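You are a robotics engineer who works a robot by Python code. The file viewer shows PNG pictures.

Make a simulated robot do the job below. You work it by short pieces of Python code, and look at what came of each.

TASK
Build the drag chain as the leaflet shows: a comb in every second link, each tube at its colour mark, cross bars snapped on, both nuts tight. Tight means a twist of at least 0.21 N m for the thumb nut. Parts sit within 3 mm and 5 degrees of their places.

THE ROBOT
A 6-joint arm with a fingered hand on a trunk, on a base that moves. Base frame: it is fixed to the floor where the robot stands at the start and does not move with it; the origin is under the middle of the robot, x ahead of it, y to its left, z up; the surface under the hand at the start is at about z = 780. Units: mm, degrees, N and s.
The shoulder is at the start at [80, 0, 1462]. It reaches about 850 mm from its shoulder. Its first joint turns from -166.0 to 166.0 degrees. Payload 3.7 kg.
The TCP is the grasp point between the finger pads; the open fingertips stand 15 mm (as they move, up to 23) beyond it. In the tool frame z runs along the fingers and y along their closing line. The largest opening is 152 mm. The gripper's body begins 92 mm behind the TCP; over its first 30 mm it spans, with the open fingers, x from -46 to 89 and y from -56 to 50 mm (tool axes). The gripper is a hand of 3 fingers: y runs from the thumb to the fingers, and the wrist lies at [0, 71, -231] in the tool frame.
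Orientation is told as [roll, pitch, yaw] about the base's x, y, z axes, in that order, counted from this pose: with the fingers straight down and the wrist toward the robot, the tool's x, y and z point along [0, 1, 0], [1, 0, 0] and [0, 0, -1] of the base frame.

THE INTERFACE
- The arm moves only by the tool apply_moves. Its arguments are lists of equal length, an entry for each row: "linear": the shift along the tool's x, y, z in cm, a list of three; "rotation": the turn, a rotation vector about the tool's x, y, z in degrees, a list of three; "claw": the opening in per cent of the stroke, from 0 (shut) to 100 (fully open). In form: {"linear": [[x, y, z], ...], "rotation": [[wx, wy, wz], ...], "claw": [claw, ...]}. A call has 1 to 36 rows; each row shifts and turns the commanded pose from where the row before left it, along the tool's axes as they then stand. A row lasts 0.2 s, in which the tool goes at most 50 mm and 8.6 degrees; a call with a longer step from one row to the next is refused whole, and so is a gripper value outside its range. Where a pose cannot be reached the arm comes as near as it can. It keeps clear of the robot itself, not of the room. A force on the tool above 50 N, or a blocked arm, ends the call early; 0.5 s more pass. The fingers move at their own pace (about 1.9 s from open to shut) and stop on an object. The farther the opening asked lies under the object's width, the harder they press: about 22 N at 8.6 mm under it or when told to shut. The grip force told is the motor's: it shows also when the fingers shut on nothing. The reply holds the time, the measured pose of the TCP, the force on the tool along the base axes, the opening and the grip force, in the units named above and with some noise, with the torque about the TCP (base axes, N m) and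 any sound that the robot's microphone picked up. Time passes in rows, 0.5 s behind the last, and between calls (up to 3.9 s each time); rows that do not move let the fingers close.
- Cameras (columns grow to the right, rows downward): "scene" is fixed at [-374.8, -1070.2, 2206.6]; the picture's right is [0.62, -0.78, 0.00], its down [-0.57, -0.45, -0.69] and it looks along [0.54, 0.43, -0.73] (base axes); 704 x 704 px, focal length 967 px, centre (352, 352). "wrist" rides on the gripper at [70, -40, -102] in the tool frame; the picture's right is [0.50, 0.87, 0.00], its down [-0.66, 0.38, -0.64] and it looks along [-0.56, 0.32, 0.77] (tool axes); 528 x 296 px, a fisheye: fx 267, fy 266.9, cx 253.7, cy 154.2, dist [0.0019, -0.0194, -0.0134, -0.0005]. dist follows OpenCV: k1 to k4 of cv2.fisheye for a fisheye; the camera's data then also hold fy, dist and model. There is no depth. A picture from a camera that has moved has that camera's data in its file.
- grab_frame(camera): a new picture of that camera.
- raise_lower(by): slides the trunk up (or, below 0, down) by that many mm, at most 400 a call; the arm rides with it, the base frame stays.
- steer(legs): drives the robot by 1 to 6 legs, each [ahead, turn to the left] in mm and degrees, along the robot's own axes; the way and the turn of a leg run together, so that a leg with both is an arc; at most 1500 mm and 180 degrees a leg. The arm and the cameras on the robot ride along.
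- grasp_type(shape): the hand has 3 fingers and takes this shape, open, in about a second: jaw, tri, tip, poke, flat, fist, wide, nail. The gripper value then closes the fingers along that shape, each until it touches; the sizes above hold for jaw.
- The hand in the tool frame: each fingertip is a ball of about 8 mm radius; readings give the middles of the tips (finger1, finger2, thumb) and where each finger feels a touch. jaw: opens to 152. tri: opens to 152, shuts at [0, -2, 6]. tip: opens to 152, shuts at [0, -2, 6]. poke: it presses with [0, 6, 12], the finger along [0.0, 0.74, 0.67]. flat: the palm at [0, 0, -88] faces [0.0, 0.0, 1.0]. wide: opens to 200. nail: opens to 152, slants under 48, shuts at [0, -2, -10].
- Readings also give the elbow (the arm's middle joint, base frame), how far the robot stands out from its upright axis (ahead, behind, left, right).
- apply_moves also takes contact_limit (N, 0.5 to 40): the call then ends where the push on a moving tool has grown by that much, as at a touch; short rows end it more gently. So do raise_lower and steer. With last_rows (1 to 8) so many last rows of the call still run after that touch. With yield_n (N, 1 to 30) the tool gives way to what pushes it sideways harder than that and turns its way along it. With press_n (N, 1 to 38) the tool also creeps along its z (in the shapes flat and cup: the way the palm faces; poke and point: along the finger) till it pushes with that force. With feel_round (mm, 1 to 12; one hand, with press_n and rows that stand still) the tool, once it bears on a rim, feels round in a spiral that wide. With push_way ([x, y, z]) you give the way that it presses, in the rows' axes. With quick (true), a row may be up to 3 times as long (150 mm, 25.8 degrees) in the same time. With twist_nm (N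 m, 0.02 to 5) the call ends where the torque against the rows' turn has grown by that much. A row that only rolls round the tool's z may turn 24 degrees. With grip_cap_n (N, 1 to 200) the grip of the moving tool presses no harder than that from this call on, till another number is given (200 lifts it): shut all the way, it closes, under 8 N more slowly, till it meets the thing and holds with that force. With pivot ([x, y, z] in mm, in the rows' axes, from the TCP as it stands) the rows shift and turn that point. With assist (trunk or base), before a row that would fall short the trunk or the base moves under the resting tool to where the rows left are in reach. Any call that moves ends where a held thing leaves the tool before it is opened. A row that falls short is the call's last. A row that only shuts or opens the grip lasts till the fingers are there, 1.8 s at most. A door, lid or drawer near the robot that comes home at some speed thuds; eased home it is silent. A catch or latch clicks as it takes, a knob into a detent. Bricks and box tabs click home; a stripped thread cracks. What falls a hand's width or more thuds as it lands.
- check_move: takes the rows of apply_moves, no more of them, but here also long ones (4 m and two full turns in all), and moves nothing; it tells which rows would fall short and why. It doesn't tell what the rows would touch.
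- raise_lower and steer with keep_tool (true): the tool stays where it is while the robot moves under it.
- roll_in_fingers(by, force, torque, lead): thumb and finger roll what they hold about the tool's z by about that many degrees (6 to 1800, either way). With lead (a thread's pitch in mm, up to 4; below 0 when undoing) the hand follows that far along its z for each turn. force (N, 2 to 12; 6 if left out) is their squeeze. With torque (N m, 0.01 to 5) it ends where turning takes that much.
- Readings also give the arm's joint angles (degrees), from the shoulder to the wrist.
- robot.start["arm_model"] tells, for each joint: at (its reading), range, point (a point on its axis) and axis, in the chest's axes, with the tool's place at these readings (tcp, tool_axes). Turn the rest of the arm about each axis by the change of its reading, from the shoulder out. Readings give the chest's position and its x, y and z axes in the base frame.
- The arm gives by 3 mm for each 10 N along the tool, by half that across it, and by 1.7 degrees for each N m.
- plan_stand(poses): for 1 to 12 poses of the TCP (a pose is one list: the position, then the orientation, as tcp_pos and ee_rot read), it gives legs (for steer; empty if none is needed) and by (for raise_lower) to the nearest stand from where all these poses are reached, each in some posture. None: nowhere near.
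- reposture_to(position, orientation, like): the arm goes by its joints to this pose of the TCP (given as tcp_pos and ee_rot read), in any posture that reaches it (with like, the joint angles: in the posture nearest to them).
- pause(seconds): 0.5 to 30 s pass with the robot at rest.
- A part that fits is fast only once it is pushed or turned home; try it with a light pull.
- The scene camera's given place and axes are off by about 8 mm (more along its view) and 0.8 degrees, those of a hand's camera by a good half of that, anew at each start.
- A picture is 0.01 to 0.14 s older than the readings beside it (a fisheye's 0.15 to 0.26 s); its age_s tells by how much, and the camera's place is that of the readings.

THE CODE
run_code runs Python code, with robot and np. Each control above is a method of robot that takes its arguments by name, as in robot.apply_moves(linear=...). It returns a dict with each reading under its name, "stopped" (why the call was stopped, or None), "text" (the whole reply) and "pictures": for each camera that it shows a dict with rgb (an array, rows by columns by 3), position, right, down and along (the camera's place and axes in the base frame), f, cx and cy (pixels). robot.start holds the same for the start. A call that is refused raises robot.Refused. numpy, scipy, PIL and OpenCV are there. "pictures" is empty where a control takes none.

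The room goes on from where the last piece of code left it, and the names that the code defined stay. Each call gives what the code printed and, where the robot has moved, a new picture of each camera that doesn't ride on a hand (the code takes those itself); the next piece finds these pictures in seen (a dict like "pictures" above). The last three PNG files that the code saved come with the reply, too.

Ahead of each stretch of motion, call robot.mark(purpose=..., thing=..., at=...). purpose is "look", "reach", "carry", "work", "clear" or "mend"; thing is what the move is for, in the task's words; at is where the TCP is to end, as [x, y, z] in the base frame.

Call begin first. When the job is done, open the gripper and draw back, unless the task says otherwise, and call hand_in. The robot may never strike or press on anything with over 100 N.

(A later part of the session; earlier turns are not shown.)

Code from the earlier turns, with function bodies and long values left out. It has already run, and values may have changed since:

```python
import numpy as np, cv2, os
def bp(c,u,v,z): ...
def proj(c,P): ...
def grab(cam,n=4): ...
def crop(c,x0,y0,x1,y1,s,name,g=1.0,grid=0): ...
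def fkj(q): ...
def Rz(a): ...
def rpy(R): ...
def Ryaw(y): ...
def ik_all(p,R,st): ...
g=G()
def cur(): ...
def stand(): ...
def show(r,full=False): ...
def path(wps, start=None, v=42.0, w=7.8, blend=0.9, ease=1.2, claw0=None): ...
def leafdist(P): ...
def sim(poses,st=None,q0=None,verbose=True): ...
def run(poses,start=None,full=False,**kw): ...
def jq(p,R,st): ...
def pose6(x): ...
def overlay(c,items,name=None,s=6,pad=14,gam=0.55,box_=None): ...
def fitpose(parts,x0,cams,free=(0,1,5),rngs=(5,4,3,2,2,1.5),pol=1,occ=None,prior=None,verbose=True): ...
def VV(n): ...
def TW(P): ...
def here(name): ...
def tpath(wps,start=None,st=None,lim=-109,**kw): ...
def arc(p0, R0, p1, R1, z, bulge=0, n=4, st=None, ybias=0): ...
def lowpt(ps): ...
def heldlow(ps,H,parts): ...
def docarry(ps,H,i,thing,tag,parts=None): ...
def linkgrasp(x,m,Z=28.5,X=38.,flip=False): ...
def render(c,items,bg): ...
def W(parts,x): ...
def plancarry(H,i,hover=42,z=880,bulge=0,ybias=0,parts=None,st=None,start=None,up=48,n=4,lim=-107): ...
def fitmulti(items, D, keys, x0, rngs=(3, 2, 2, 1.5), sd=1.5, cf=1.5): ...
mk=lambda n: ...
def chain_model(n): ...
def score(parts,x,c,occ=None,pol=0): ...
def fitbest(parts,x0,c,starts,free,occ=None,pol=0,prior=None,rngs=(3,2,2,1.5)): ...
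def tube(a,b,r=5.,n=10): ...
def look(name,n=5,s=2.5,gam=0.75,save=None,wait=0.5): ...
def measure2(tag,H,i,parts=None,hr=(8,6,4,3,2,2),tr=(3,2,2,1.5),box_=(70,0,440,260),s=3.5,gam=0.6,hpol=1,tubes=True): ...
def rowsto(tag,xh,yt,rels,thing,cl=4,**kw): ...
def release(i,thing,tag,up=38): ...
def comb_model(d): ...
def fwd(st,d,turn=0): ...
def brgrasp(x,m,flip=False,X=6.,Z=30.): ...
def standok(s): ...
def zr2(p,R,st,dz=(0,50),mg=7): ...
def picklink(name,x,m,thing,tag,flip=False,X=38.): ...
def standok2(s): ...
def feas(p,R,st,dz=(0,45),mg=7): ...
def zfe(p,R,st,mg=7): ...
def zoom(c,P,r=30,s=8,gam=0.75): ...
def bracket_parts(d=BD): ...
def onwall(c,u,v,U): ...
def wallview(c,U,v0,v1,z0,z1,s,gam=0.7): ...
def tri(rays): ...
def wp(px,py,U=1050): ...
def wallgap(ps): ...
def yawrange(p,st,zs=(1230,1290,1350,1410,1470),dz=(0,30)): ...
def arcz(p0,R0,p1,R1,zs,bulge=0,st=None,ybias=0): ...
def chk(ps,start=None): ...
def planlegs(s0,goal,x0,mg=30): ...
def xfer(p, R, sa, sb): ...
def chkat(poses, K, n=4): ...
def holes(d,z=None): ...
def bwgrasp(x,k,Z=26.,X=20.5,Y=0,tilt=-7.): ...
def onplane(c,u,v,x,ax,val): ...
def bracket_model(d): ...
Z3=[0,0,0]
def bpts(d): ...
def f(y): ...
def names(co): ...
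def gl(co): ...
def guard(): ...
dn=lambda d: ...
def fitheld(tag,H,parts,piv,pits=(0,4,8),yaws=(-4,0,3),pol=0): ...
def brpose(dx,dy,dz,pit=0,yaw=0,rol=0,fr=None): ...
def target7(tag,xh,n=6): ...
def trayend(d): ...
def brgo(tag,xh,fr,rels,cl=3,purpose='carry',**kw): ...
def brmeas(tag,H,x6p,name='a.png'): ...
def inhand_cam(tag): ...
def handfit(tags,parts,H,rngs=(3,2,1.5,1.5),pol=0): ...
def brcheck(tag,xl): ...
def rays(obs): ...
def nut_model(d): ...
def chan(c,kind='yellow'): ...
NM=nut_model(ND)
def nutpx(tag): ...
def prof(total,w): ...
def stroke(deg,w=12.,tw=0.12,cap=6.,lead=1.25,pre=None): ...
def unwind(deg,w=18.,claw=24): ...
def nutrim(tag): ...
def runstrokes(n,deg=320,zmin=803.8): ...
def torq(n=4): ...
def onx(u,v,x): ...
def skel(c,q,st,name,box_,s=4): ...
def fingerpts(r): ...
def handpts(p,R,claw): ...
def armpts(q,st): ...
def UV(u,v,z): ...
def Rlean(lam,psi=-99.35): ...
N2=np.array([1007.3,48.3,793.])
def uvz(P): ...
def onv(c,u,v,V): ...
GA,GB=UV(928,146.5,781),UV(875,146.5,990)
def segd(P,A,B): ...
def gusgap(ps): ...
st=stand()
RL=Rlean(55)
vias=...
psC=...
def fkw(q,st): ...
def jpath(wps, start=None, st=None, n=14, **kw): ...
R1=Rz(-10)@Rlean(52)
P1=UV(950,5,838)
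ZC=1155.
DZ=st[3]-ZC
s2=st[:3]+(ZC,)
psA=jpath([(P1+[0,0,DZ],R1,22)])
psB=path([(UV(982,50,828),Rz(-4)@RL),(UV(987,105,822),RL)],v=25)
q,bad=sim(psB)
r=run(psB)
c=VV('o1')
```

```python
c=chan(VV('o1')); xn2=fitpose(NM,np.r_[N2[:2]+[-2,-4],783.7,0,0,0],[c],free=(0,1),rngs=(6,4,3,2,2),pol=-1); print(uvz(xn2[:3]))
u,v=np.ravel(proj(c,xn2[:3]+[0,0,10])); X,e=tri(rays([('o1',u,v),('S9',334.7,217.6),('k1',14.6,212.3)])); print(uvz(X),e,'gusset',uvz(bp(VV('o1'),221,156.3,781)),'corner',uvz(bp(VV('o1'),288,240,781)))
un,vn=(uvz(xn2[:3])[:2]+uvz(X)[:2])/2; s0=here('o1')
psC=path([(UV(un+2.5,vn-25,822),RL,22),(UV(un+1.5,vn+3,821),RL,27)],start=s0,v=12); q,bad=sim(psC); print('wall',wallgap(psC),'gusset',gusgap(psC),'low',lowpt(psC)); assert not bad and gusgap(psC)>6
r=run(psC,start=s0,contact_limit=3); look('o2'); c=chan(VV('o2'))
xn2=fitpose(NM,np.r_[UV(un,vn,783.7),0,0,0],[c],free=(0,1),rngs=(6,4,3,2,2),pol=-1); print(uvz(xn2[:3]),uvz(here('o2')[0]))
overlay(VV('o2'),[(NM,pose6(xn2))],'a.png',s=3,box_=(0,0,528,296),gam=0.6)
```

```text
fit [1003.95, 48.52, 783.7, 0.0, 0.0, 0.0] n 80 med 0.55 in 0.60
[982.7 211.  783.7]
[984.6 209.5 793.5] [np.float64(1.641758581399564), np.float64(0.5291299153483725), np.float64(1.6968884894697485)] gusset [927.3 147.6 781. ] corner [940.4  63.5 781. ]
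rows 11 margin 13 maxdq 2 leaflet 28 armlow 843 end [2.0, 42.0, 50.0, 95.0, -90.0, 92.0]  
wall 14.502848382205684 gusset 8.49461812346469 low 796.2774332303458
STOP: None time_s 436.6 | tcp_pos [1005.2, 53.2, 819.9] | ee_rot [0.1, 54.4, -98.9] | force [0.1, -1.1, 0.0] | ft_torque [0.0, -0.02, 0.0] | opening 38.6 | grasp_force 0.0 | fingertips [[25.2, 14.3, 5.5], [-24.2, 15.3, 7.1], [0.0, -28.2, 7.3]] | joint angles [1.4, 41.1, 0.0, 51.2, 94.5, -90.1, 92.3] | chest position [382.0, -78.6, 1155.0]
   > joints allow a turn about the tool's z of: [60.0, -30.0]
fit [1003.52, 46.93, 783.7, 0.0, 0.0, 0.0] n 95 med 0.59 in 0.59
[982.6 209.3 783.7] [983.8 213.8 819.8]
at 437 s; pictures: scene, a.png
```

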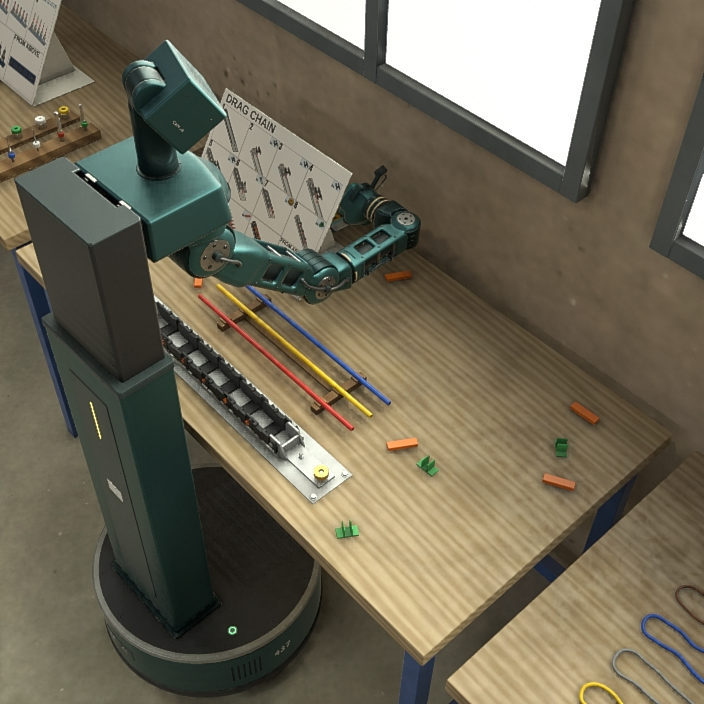

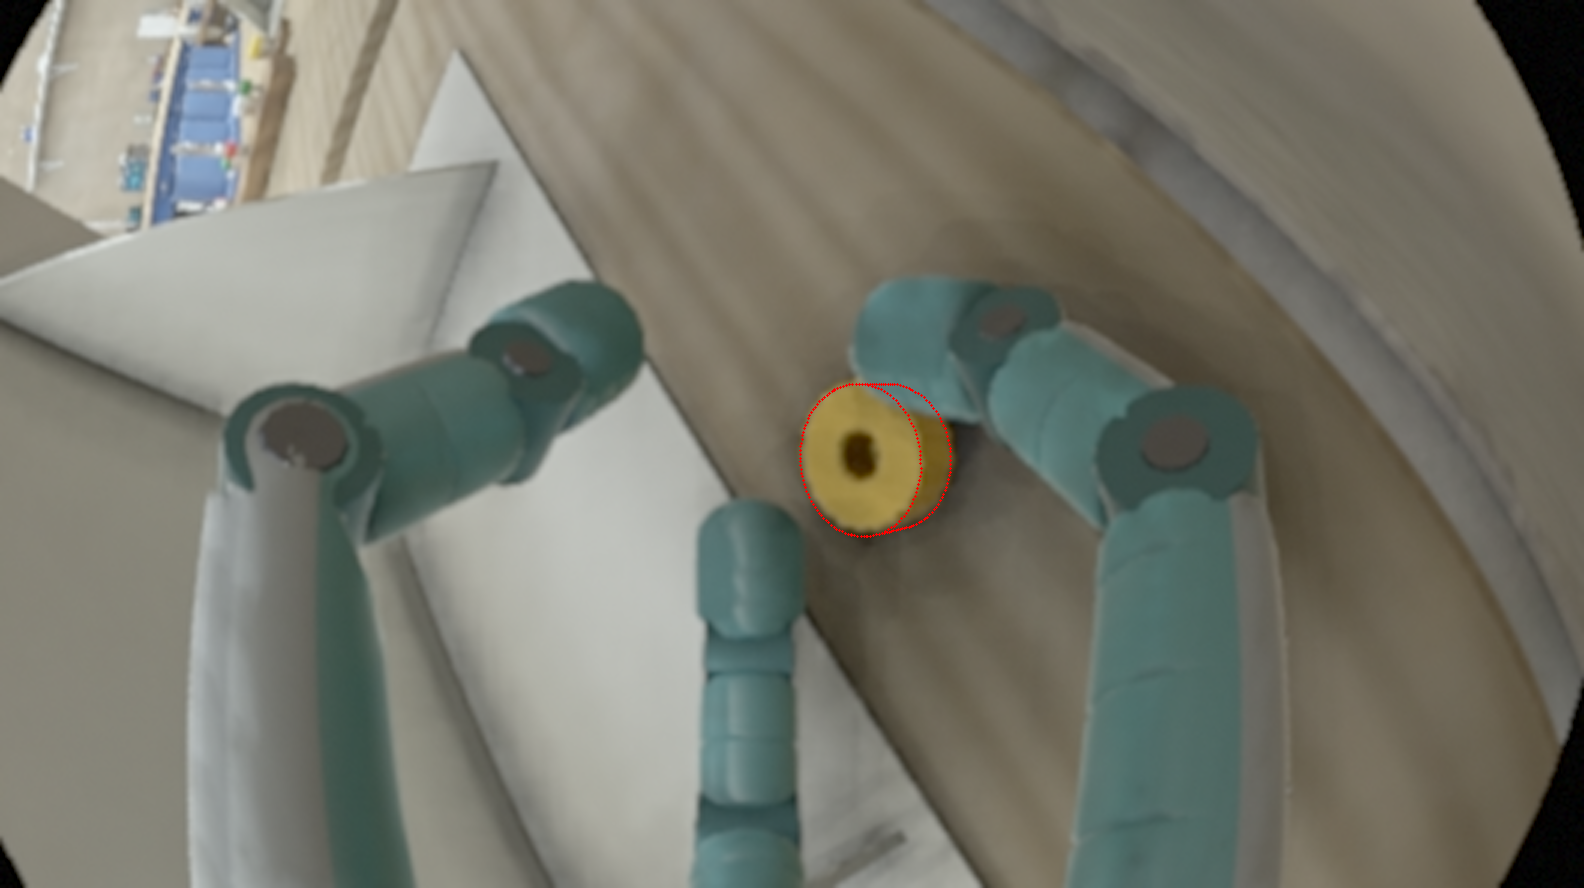

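```python
s0=here('o2'); un,vn=982.3,209.8
ps=path([(UV(un+1,vn+7.5,817),RL,28),(UV(un+1,vn+7.5,805.6),RL,28)],start=s0,v=5,blend=0.4,ease=0.5); q,bad=sim(ps); print('wall',wallgap(ps),'gusset',gusgap(ps),'low',lowpt(ps)); assert not bad and gusgap(ps)>3
r=run(ps,start=s0,contact_limit=3); assert not r['stopped']
p0,R0=cur(); dn=lambda d:(R0.T@np.array([0,0,d/10.])).tolist()
r=robot.apply_moves(linear=[dn(-0.8),dn(-0.8),Z3,Z3],rotation=[Z3]*4,claw=[23,18,8,8],grip_cap_n=5.); g.claw=8; show(r); look('o3',wait=0)
crop(VV('o3'),150,60,370,230,6,'a.png',g=0.6,grid=10)
```

```text
rows 4 margin 25 maxdq 1 leaflet 25 armlow 838 end [1.0, 42.0, 46.0, 95.0, -90.0, 88.0]  
wall 19.5277758754803 gusset 10.028630064254077 low 780.5661554534988
STOP: None time_s 438.3 | tcp_pos [1005.4, 55.8, 806.7] | ee_rot [0.0, 55.2, -99.6] | force [-0.2, -0.5, -0.1] | ft_torque [0.03, 0.02, 0.02] | opening 39.9 | grasp_force 0.1 | fingertips [[24.7, 15.9, 5.0], [-24.2, 15.3, 7.1], [0.1, -28.5, 6.9]] | joint angles [1.2, 41.2, 0.0, 47.4, 95.2, -89.7, 88.6] | chest position [382.0, -78.6, 1155.0]
   > joints allow a turn about the tool's z of: [60.0, -20.0]
STOP: None time_s 445.1 | tcp_pos [1006.6, 55.8, 804.6] | ee_rot [0.1, 55.2, -99.6] | force [0.5, -0.6, -1.0] | ft_torque [-0.03, 0.01, 0.01] | opening 29.9 | grasp_force 4.7 | fingertips [[20.2, 10.5, 4.4], [-18.6, 10.3, 5.4], [0.0, -18.4, 3.2]] | joint angles [1.2, 41.4, 0.0, 46.5, 95.2, -89.7, 87.8] | chest position [382.0, -78.6, 1155.0]
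   > mean force: [-0.4, 0.11, -0.52]
   > touch: [[14.2, 13.4, 3.3], [-11.8, 10.7, 5.1], -]
   > joints allow a turn about the tool's z of: [60.0, -20.0]
at 445 s; pictures: scene, a.png
```

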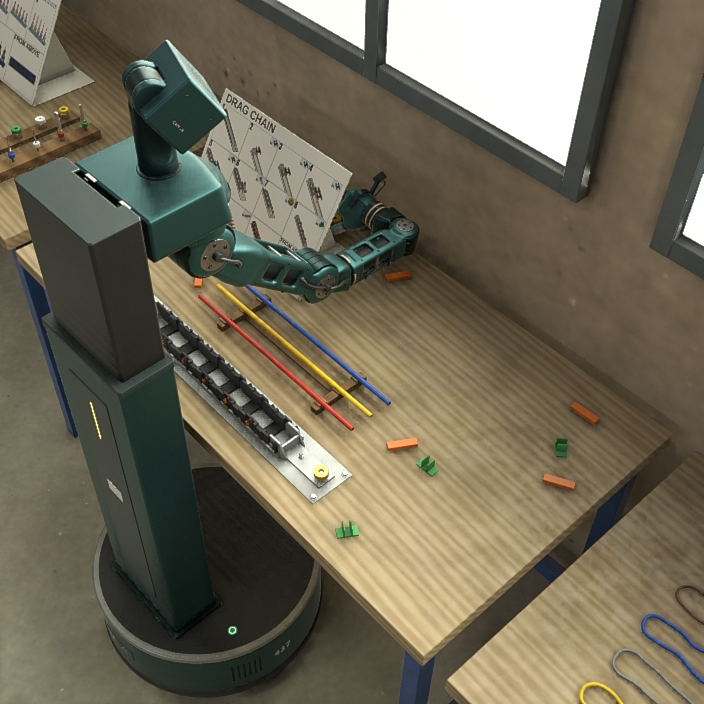

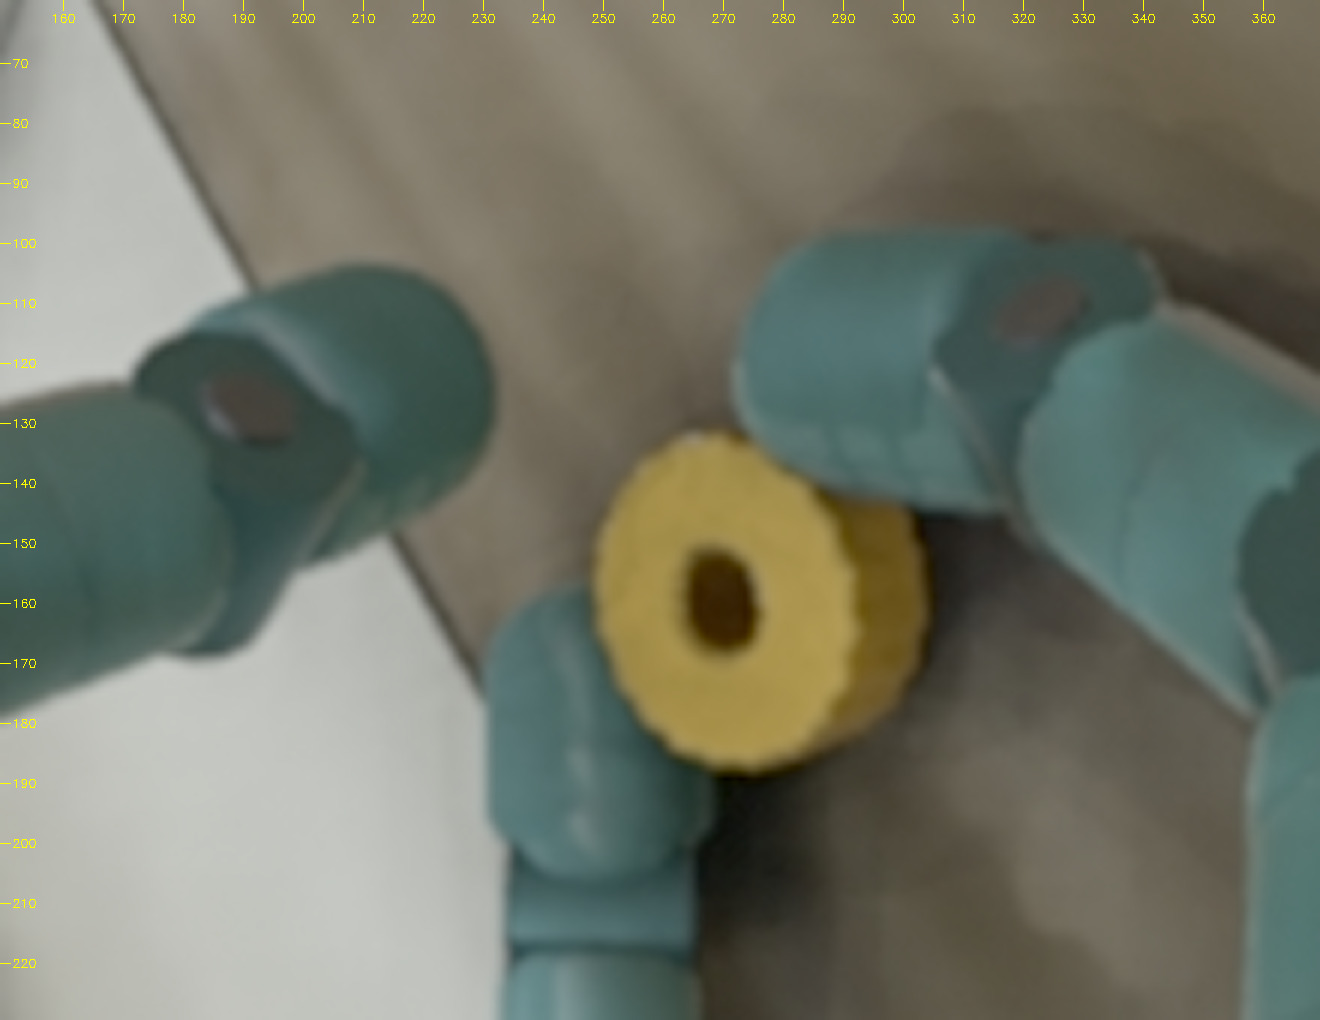

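```python
import inspect
guard()
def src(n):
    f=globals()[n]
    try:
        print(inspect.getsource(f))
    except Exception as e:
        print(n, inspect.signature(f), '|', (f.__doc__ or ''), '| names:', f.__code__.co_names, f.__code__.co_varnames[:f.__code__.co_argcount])
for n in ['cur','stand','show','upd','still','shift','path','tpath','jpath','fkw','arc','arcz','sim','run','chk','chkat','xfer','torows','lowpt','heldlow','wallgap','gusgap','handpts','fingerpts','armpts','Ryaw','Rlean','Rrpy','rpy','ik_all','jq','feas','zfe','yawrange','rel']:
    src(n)
print(vars(g) if hasattr(g,'__dict__') else g)
```

```text
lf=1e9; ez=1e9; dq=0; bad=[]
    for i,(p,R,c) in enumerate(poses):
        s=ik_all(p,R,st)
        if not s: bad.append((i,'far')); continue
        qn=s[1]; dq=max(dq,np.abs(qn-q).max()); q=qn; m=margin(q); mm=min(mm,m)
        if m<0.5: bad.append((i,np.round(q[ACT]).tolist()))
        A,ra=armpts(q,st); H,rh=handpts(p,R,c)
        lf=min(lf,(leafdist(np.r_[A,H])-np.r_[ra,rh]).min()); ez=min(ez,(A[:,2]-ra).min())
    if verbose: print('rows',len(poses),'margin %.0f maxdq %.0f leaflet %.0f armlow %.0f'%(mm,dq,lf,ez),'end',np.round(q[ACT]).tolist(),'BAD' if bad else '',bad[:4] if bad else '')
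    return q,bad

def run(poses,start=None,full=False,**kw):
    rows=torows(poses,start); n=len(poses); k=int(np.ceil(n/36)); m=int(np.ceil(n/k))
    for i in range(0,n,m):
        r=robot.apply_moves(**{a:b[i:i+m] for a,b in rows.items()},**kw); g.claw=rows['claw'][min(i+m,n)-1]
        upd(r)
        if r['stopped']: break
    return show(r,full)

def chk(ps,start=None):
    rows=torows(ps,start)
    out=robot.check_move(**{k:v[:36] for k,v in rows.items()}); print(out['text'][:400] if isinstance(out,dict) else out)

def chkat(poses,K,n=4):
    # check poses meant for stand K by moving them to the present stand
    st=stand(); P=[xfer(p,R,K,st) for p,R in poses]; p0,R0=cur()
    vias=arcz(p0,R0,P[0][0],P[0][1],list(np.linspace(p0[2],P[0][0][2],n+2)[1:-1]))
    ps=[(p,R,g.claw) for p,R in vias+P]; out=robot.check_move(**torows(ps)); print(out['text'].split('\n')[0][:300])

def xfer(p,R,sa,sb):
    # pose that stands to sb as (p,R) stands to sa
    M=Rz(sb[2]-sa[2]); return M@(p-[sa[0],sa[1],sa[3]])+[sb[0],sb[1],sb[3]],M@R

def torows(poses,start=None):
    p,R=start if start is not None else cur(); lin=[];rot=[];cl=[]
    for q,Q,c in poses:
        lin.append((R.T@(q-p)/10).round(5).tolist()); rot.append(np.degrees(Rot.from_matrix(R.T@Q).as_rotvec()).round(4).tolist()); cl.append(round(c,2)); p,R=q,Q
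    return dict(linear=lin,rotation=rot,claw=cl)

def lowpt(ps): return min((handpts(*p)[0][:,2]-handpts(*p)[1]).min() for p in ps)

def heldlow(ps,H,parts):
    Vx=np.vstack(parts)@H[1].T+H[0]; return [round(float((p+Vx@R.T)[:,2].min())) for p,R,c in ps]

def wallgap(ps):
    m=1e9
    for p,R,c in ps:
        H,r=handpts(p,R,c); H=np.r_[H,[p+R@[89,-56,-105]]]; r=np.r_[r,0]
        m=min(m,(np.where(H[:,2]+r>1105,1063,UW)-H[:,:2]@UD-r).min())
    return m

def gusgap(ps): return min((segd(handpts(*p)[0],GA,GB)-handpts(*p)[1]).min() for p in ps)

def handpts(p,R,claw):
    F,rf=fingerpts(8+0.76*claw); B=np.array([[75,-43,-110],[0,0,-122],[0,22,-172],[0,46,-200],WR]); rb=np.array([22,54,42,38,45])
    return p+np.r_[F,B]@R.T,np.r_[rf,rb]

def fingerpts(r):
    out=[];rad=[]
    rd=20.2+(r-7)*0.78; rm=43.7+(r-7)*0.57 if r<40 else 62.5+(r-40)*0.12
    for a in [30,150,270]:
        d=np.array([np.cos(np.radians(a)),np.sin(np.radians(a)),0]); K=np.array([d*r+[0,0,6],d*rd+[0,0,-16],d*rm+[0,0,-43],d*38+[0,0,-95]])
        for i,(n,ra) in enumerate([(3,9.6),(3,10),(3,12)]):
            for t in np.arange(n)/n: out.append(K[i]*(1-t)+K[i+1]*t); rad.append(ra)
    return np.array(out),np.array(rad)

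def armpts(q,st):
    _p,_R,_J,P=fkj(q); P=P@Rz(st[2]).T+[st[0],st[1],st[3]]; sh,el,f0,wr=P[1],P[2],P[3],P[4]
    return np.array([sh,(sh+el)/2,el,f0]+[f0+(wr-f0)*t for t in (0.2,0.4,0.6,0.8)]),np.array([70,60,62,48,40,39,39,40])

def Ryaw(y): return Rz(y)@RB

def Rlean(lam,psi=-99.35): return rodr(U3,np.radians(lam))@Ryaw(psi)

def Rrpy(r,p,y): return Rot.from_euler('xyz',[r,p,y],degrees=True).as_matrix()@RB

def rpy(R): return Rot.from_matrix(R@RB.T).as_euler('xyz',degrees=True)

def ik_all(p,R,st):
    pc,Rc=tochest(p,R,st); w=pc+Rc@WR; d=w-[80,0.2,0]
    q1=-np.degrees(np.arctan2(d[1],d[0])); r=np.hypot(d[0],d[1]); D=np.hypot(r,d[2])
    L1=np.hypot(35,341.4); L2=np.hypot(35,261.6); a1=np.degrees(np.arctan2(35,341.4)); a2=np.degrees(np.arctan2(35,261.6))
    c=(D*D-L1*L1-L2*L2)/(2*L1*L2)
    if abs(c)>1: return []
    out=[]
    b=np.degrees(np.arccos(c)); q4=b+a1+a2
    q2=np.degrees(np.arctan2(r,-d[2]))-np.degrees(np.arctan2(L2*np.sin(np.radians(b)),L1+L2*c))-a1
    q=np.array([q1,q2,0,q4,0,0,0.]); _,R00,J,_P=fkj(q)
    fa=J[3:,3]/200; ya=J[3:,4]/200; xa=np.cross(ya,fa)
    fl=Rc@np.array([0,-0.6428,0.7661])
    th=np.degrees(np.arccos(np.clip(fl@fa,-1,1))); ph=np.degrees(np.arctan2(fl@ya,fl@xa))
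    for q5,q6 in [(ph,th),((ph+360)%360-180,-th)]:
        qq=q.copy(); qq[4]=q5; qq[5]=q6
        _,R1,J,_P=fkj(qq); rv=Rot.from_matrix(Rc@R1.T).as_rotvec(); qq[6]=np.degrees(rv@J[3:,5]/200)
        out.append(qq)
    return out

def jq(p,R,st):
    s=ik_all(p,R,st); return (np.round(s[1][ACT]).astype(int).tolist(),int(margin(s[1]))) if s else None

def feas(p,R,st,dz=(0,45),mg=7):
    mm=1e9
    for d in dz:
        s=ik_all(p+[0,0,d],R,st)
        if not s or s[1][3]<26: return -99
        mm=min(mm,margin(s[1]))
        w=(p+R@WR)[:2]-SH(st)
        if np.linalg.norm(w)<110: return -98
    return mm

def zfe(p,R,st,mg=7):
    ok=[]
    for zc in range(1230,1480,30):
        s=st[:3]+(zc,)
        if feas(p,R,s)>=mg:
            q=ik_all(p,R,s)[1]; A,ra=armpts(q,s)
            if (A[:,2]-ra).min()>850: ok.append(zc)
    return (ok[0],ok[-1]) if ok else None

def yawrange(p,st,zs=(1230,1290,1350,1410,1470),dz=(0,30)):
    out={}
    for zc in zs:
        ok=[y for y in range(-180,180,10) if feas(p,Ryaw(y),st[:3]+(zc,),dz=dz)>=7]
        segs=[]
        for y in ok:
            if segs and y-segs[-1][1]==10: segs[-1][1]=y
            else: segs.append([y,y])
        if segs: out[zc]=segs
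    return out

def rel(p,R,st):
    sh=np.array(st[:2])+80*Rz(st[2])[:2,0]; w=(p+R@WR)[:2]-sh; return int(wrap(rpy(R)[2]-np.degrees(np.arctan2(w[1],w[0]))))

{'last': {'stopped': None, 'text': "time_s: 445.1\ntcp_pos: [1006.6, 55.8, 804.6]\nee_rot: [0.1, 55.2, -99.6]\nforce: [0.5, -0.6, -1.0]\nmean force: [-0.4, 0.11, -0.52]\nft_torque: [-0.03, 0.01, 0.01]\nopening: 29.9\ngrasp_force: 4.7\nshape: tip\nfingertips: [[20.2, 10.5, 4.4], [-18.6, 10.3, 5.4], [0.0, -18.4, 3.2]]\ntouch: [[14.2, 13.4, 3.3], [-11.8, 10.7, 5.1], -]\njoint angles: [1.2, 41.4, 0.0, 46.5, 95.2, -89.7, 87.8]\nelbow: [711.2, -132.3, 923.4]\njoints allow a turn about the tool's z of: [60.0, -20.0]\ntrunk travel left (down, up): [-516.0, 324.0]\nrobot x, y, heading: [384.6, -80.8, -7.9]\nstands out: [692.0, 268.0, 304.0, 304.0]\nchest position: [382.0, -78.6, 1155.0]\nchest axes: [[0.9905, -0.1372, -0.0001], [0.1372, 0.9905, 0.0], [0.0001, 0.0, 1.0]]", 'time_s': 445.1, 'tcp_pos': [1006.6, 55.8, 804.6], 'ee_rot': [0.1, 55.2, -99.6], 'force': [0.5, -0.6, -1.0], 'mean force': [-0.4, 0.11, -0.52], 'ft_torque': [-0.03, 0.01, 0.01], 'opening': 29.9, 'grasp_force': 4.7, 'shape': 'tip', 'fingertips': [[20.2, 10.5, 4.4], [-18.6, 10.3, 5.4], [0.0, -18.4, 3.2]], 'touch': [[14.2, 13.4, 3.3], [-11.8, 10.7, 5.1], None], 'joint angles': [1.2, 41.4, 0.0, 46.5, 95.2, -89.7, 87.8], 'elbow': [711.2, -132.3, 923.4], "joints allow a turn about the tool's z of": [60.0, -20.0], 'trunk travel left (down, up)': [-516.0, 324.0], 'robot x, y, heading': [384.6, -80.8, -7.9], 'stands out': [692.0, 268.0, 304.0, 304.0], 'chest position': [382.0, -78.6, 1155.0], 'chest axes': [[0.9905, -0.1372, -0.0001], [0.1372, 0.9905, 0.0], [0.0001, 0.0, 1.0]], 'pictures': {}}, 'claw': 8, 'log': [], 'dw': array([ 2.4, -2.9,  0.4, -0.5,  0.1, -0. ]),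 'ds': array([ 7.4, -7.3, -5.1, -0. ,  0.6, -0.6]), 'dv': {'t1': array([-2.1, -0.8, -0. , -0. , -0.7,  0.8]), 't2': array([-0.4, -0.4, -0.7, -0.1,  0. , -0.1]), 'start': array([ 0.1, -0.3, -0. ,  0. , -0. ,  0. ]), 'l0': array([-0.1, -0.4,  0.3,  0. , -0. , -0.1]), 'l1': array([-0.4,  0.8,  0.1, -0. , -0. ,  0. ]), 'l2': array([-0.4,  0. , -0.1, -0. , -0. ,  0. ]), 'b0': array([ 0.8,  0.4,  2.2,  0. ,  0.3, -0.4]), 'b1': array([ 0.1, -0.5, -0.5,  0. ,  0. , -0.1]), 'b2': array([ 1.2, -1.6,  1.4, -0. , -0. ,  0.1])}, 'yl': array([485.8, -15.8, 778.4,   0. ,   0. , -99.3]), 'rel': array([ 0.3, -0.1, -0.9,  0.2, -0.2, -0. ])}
at 445 s; pictures: none, as the robot has not moved
```

```python
c=grab('wrist',4); crop(c,0,0,528,296,2.5,'a.png',g=0.75)
c=grab('scene',4); crop(c,0,0,704,704,1.6,'b.png',g=0.9)
```

```text
at 448 s; pictures: a.png, b.png
```

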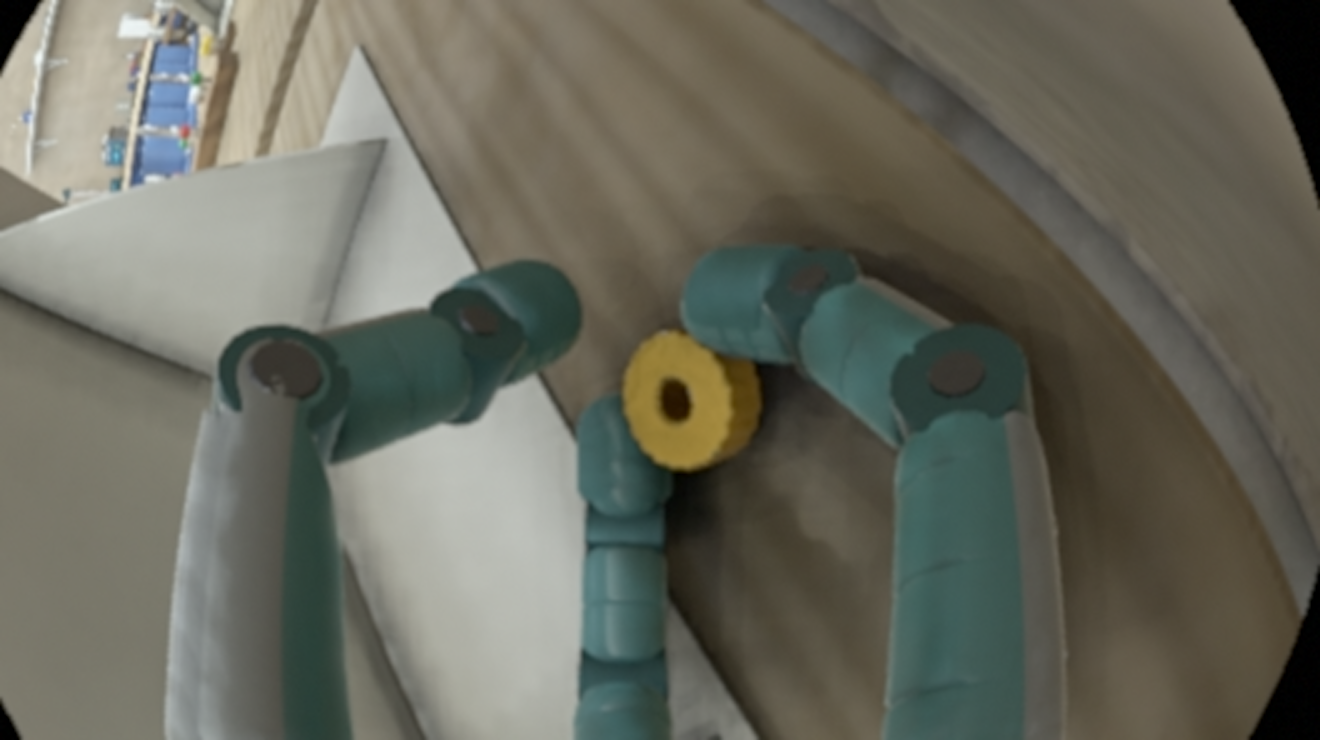

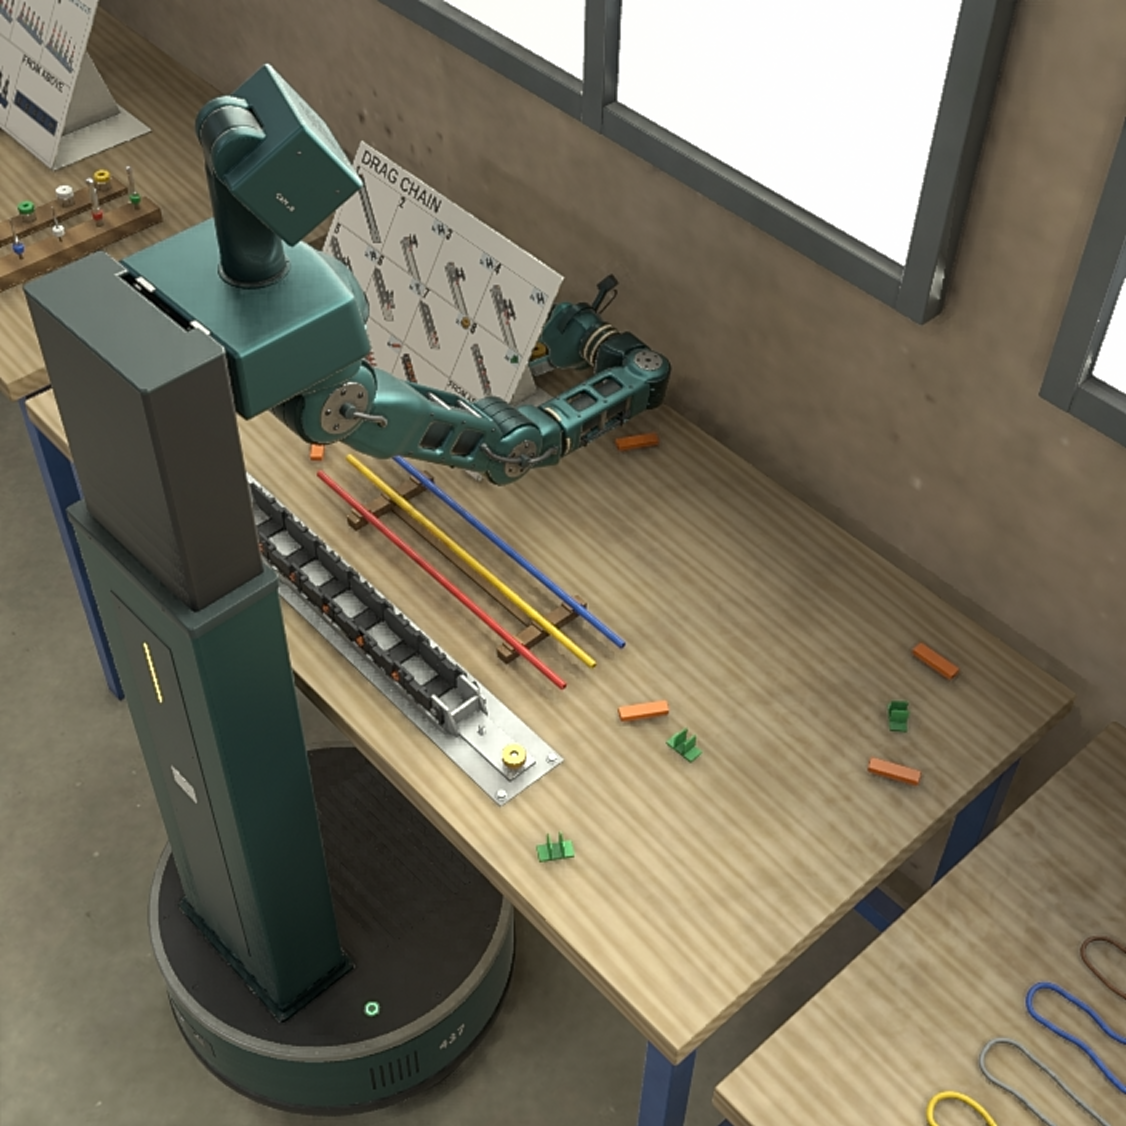

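```python
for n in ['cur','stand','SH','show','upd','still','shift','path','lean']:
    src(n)
p,R=cur(); print(uvz(p),rpy(R),stand())
for ue,ve in [(968,52),(975,52),(984,52)]:
    ps=path([(UV(984,200,808),RL),(UV(984,125,808),RL),(UV(ue,ve,808),RL),(UV(ue,ve,804.6),RL)],v=16)
    print(ue,ve); sim(ps); print('wall',wallgap(ps),'gus',gusgap(ps),'low',lowpt(ps))
chk(ps)
```

```text
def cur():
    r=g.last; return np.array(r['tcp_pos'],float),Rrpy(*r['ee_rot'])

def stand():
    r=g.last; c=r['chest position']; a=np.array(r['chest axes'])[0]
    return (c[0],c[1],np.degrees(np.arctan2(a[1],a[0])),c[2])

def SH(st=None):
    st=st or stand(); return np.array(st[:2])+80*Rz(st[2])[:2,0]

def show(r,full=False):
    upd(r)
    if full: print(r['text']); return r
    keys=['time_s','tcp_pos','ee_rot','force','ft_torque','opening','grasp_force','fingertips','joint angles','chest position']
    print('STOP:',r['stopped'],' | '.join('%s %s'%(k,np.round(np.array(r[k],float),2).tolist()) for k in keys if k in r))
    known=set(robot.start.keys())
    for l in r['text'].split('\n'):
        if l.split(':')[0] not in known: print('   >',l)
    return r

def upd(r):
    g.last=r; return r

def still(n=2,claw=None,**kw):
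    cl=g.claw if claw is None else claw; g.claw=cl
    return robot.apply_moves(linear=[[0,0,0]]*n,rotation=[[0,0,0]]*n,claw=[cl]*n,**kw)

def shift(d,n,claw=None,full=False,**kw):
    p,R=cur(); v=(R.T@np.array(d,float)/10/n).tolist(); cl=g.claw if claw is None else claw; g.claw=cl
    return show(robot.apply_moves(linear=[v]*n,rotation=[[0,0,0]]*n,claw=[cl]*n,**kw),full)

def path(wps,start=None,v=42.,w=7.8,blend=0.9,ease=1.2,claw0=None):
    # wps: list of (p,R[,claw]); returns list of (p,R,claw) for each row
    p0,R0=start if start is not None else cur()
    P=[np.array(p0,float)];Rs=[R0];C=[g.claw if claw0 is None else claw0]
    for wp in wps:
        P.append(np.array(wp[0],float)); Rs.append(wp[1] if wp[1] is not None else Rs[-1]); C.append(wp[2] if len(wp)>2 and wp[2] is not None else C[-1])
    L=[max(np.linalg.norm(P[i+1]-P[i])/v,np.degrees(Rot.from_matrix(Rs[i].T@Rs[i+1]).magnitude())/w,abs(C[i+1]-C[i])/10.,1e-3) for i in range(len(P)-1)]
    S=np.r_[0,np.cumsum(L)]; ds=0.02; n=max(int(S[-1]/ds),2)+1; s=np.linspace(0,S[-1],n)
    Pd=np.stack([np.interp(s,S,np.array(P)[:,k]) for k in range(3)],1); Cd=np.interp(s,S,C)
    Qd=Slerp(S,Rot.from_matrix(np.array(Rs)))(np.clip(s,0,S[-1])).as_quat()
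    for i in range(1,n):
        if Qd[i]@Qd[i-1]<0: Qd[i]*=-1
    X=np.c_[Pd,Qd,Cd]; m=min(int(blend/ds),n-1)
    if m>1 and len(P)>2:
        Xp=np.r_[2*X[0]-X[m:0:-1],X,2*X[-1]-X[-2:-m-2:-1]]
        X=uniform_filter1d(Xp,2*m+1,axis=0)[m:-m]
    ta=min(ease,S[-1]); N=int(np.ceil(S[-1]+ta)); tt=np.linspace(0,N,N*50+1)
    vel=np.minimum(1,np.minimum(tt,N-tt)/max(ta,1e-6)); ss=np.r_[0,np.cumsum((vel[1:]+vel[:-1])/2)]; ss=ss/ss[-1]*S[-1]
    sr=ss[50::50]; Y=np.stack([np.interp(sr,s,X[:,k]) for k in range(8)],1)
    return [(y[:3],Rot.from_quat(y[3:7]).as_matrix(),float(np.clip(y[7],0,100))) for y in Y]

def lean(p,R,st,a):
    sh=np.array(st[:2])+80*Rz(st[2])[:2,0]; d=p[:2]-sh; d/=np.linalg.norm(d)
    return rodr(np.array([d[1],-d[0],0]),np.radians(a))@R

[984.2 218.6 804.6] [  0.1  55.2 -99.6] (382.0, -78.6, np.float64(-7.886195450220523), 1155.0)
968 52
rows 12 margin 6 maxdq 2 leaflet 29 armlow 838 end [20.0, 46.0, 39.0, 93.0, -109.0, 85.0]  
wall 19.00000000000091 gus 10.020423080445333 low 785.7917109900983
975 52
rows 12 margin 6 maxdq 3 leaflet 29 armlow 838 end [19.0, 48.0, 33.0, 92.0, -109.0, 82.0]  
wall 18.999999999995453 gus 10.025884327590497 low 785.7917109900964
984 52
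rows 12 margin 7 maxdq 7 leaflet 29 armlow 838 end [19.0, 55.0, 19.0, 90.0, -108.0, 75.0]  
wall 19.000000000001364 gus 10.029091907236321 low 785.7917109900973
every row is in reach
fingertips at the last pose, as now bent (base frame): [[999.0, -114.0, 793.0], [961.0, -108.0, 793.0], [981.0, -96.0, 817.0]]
at 450 s; pictures: scene
```

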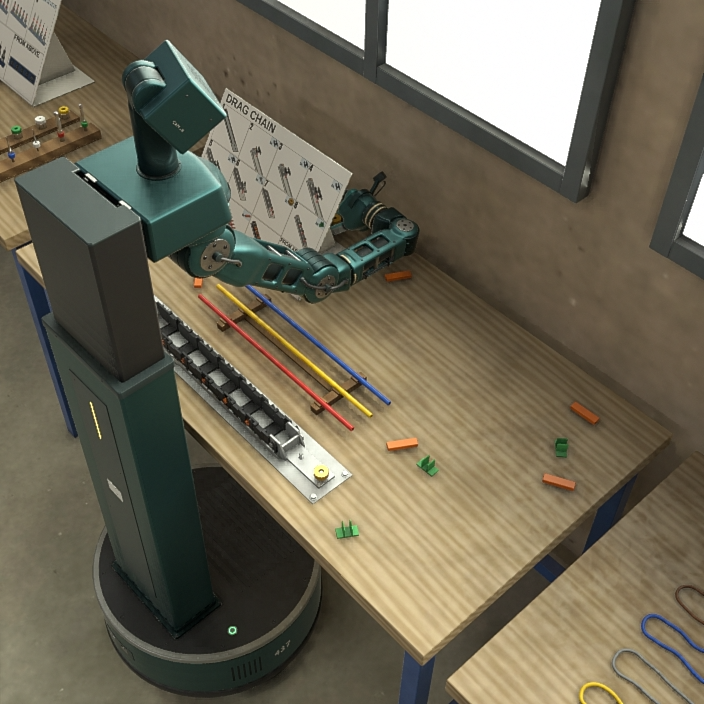

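```python
ps=path([(UV(984.5,205,807.5),RL),(UV(984.5,125,807.5),RL),(UV(968,58,807.5),RL),(UV(967,52,804.8),RL)],v=18,blend=0.7)
sim(ps); print('wall',wallgap(ps),'gus',gusgap(ps),'low',lowpt(ps))
robot.mark(purpose='carry',thing='thumb nut',at=ps[-1][0].round(1).tolist())
r=run(ps)
print(r['touch'])
look('o4'); print(uvz(cur()[0]))
```

```text
rows 11 margin 6 maxdq 2 leaflet 29 armlow 838 end [20.0, 45.0, 39.0, 93.0, -109.0, 86.0]  
wall 18.500000000000227 gus 10.465378215636115 low 785.9917109900991
STOP: None time_s 453.2 | tcp_pos [961.6, -106.1, 805.6] | ee_rot [0.1, 55.1, -99.0] | force [-0.5, -0.1, -0.3] | ft_torque [-0.01, 0.02, -0.02] | opening 27.0 | grasp_force 5.3 | fingertips [[16.8, 10.1, 5.2], [-15.9, 8.5, 5.3], [0.0, -18.4, 3.2]] | joint angles [19.8, 45.1, 0.0, 39.2, 93.6, -108.9, 85.8] | chest position [381.9, -78.6, 1155.0]
   > touch: [[10.7, 10.9, 2.9], [-10.2, 10.7, 3.7], -]
   > joints allow a turn about the tool's z of: [70.0, -10.0]
[[10.7, 10.9, 2.9], [-10.2, 10.7, 3.7], None]
[966.   51.6 805.4]
at 454 s; pictures: scene
```

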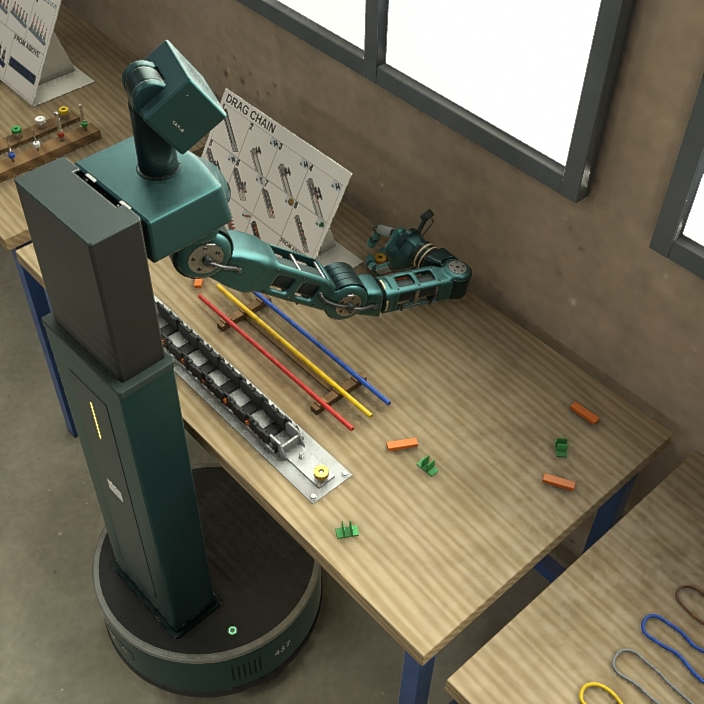

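```python
c=VV('o4'); crop(c,0,0,528,296,2.5,'a.png',g=0.75,grid=40)
s=grab('scene',6); crop(s,340,200,480,310,8,'b.png',g=0.8)
```

```text
at 456 s; pictures: a.png, b.png
```

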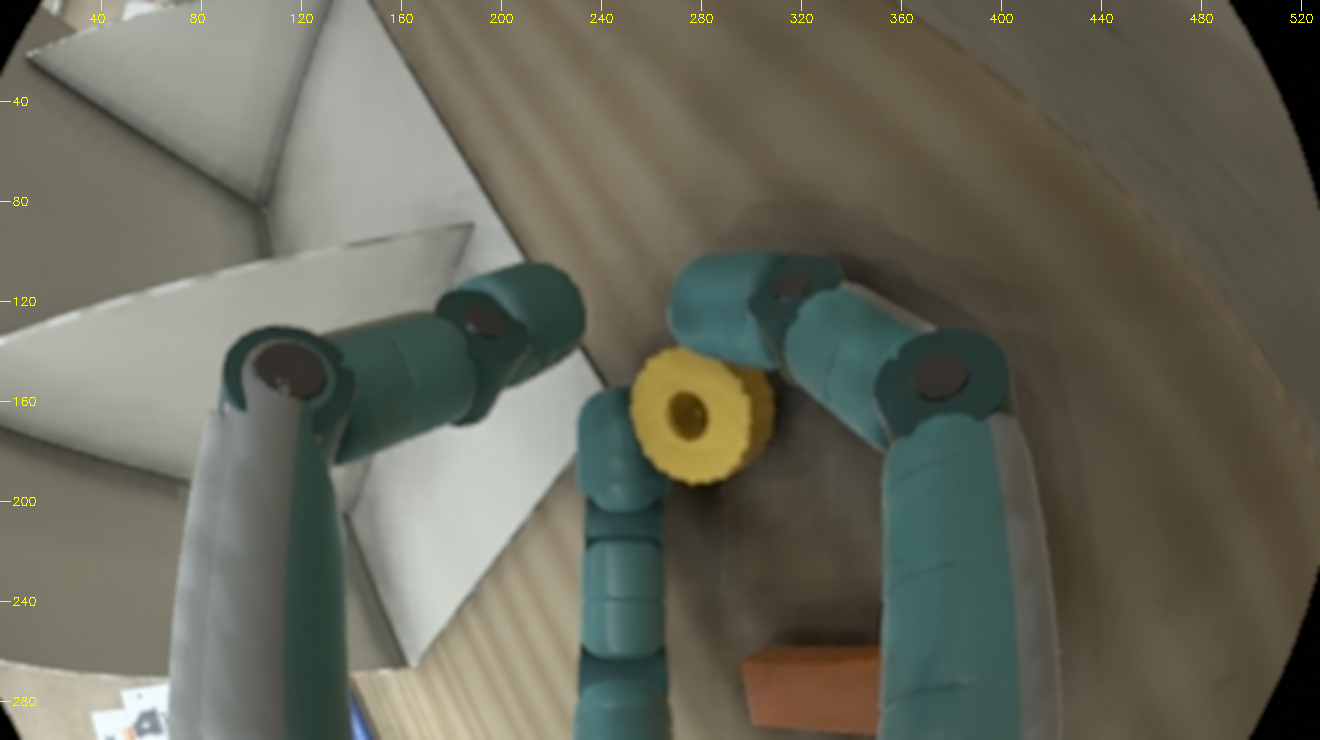

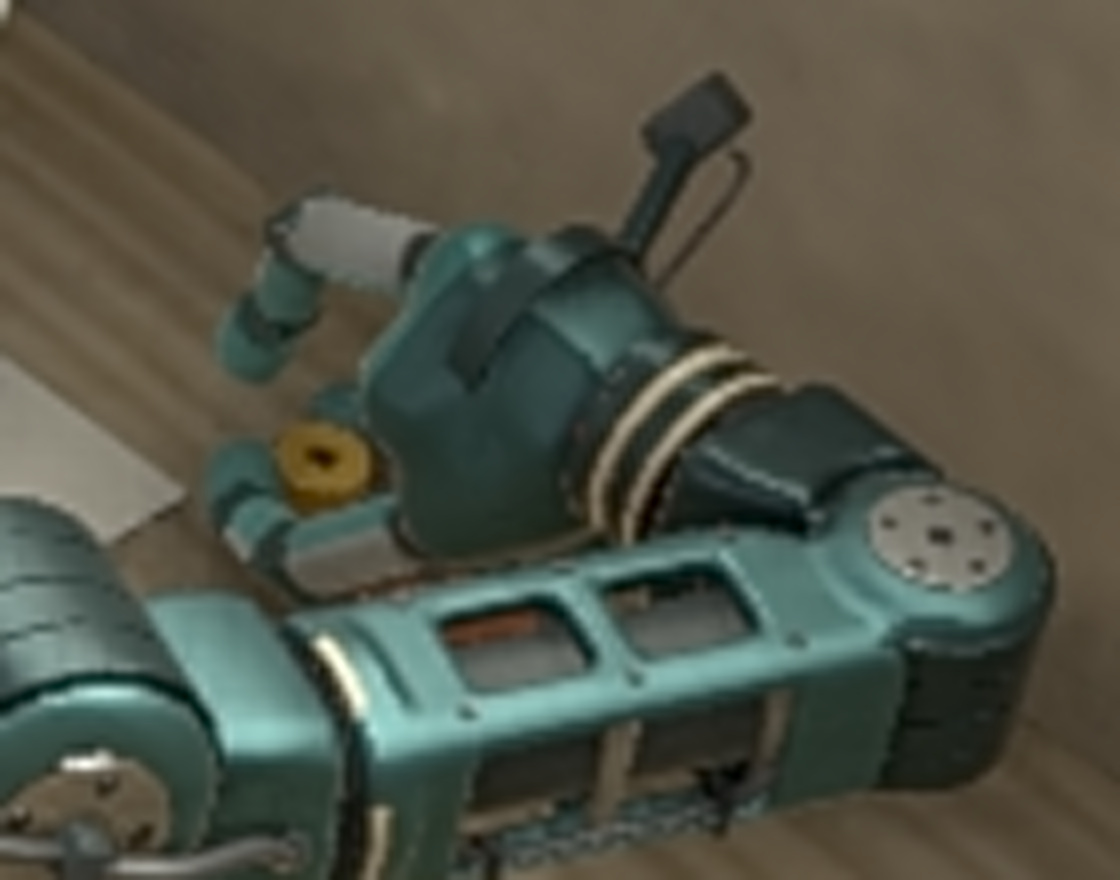

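```python
c=VV('o4'); P=bp(c,275,165.5,793.5); print(P,uvz(P))
x=fitpose(NM,np.r_[P[:2],778.5,0,0,0],[chan(c)],free=(0,1,2,3,4),rngs=(5,4,3,2,2),pol=-1); print(uvz(x[:3]))
x2=fitpose(NM,np.r_[P[:2],778.5,0,0,0],[chan(c)],free=(0,1),rngs=(5,4,3,2,2),pol=-1); print(uvz(x2[:3]))
overlay(c,[(NM,pose6(x)),(NM,pose6(x2))],'a.png',s=10,gam=0.8)
N2=np.r_[x2[:2],796]; st=stand()
print(yawrange(N2,st,zs=(1155,1200,1250,1300,1350,1400,1478),dz=(0,30)))
for y in (-100,-120,-140,-160,-180):
    for zc in (1155,1250,1350,1478):
        s=st[:3]+(zc,); q=jq(N2,Ryaw(y),s); print(y,zc,q,end=' ')
        if q: sim([(N2,Ryaw(y),26),(N2+[0,0,30],Ryaw(y),26)],st=s,q0=ik_all(N2,Ryaw(y),s)[1]); print('     wall %.0f'%wallgap([(N2,Ryaw(y),26)]))
        else: print()
```

```text
[ 959.6 -119.4  793.5] [966.2  38.1 793.5]
fit [962.76, -120.7, 789.3, 12.18, -1.61, 0.0] n 73 med 0.29 in 0.77
[969.6  37.3 789.3]
fit [956.82, -118.78, 778.5, 0.0, 0.0, 0.0] n 66 med 0.73 in 0.45
[963.4  38.3 778.5]
{1155: [[-160, -130], [120, 150]], 1200: [[-160, -120], [110, 160]], 1250: [[-160, -100], [90, 160]], 1300: [[-170, -80], [80, 160]], 1350: [[-170, -90], [80, 160]], 1400: [[-170, -120], [110, 160]]}
-100 1155 ([4, 41, 80, 45, -114, 110], 0) rows 2 margin -3 maxdq 4 leaflet 43 armlow 859 end [4.0, 44.0, 82.0, 46.0, -118.0, 114.0] BAD [(1, [4.0, 44.0, 82.0, 46.0, -118.0, 114.0])]
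     wall 39
-100 1250 ([4, 37, 68, 41, -102, 98], 13) rows 2 margin 9 maxdq 5 leaflet 43 armlow 935 end [4.0, 37.0, 72.0, 42.0, -106.0, 102.0]  
     wall 39
-100 1350 ([4, 39, 41, 40, -83, 82], 31) rows 2 margin 25 maxdq 11 leaflet 43 armlow 993 end [4.0, 37.0, 52.0, 40.0, -90.0, 88.0]  
     wall 39
-100 1478 None 
-120 1155 ([3, 37, 88, 39, -106, 126], 9) rows 2 margin 6 maxdq 4 leaflet 37 armlow 843 end [3.0, 40.0, 90.0, 40.0, -109.0, 130.0]  
     wall 29
-120 1250 ([3, 32, 76, 38, -92, 116], 22) rows 2 margin 18 maxdq 4 leaflet 37 armlow 916 end [3.0, 33.0, 81.0, 38.0, -97.0, 119.0]  
     wall 29
-120 1350 ([3, 32, 54, 39, -75, 102], 39) rows 2 margin 34 maxdq 8 leaflet 37 armlow 989 end [3.0, 31.0, 63.0, 38.0, -81.0, 107.0]  
     wall 29
-120 1478 None 
-140 1155 ([2, 34, 94, 30, -98, 143], 16) rows 2 margin 12 maxdq 4 leaflet 28 armlow 830 end [2.0, 37.0, 96.0, 30.0, -103.0, 145.0]  
     wall 30
-140 1250 ([2, 28, 83, 30, -84, 134], 31) rows 2 margin 27 maxdq 5 leaflet 28 armlow 903 end [2.0, 29.0, 87.0, 29.0, -88.0, 137.0]  
     wall 30
-140 1350 ([2, 27, 63, 33, -65, 123], 48) rows 2 margin 44 maxdq 7 leaflet 28 armlow 979 end [2.0, 27.0, 70.0, 31.0, -71.0, 127.0]  
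     wall 30
-140 1478 None 
-160 1155 ([-1, 32, 98, 17, -93, 160], 12) rows 2 margin 11 maxdq 5 leaflet 13 armlow 822 end [-1.0, 35.0, 101.0, 17.0, -98.0, 161.0]  
     wall 40
-160 1250 ([-1, 25, 88, 18, -77, 154], 17) rows 2 margin 16 maxdq 5 leaflet 13 armlow 895 end [-1.0, 27.0, 92.0, 17.0, -82.0, 156.0]  
     wall 40
-160 1350 ([-1, 24, 68, 20, -57, 147], 24) rows 2 margin 22 maxdq 7 leaflet 13 armlow 972 end [-1.0, 24.0, 75.0, 19.0, -63.0, 150.0]  
     wall 40
-160 1478 None 
-180 1155 ([-4, 31, 100, 3, -91, 177], -5) rows 2 margin -5 maxdq 5 leaflet -11 armlow 819 end [-4.0, 34.0, 102.0, 3.0, -96.0, 177.0] BAD [(0, [-4.0, 31.0, 100.0, 3.0, -91.0, 177.0]), (1, [-4.0, 34.0, 102.0, 3.0, -96.0, 177.0])]
     wall 60
-180 1250 ([-4, 24, 89, 3, -74, 176], -4) rows 2 margin -5 maxdq 6 leaflet -11 armlow 891 end [-4.0, 26.0, 93.0, 3.0, -80.0, 177.0] BAD [(0, [-4.0, 24.0, 89.0, 3.0, -74.0, 176.0]), (1, [-4.0, 26.0, 93.0, 3.0, -80.0, 177.0])]
     wall 60
-180 1350 ([-4, 22, 70, 3, -53, 175], -3) rows 2 margin -3 maxdq 7 leaflet -11 armlow 969 end [-4.0, 22.0, 77.0, 3.0, -60.0, 175.0] BAD [(0, [-4.0, 22.0, 70.0, 3.0, -53.0, 175.0]), (1, [-4.0, 22.0, 77.0, 3.0, -60.0, 175.0])]
     wall 60
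-180 1478 None
at 456 s; pictures: a.png
```

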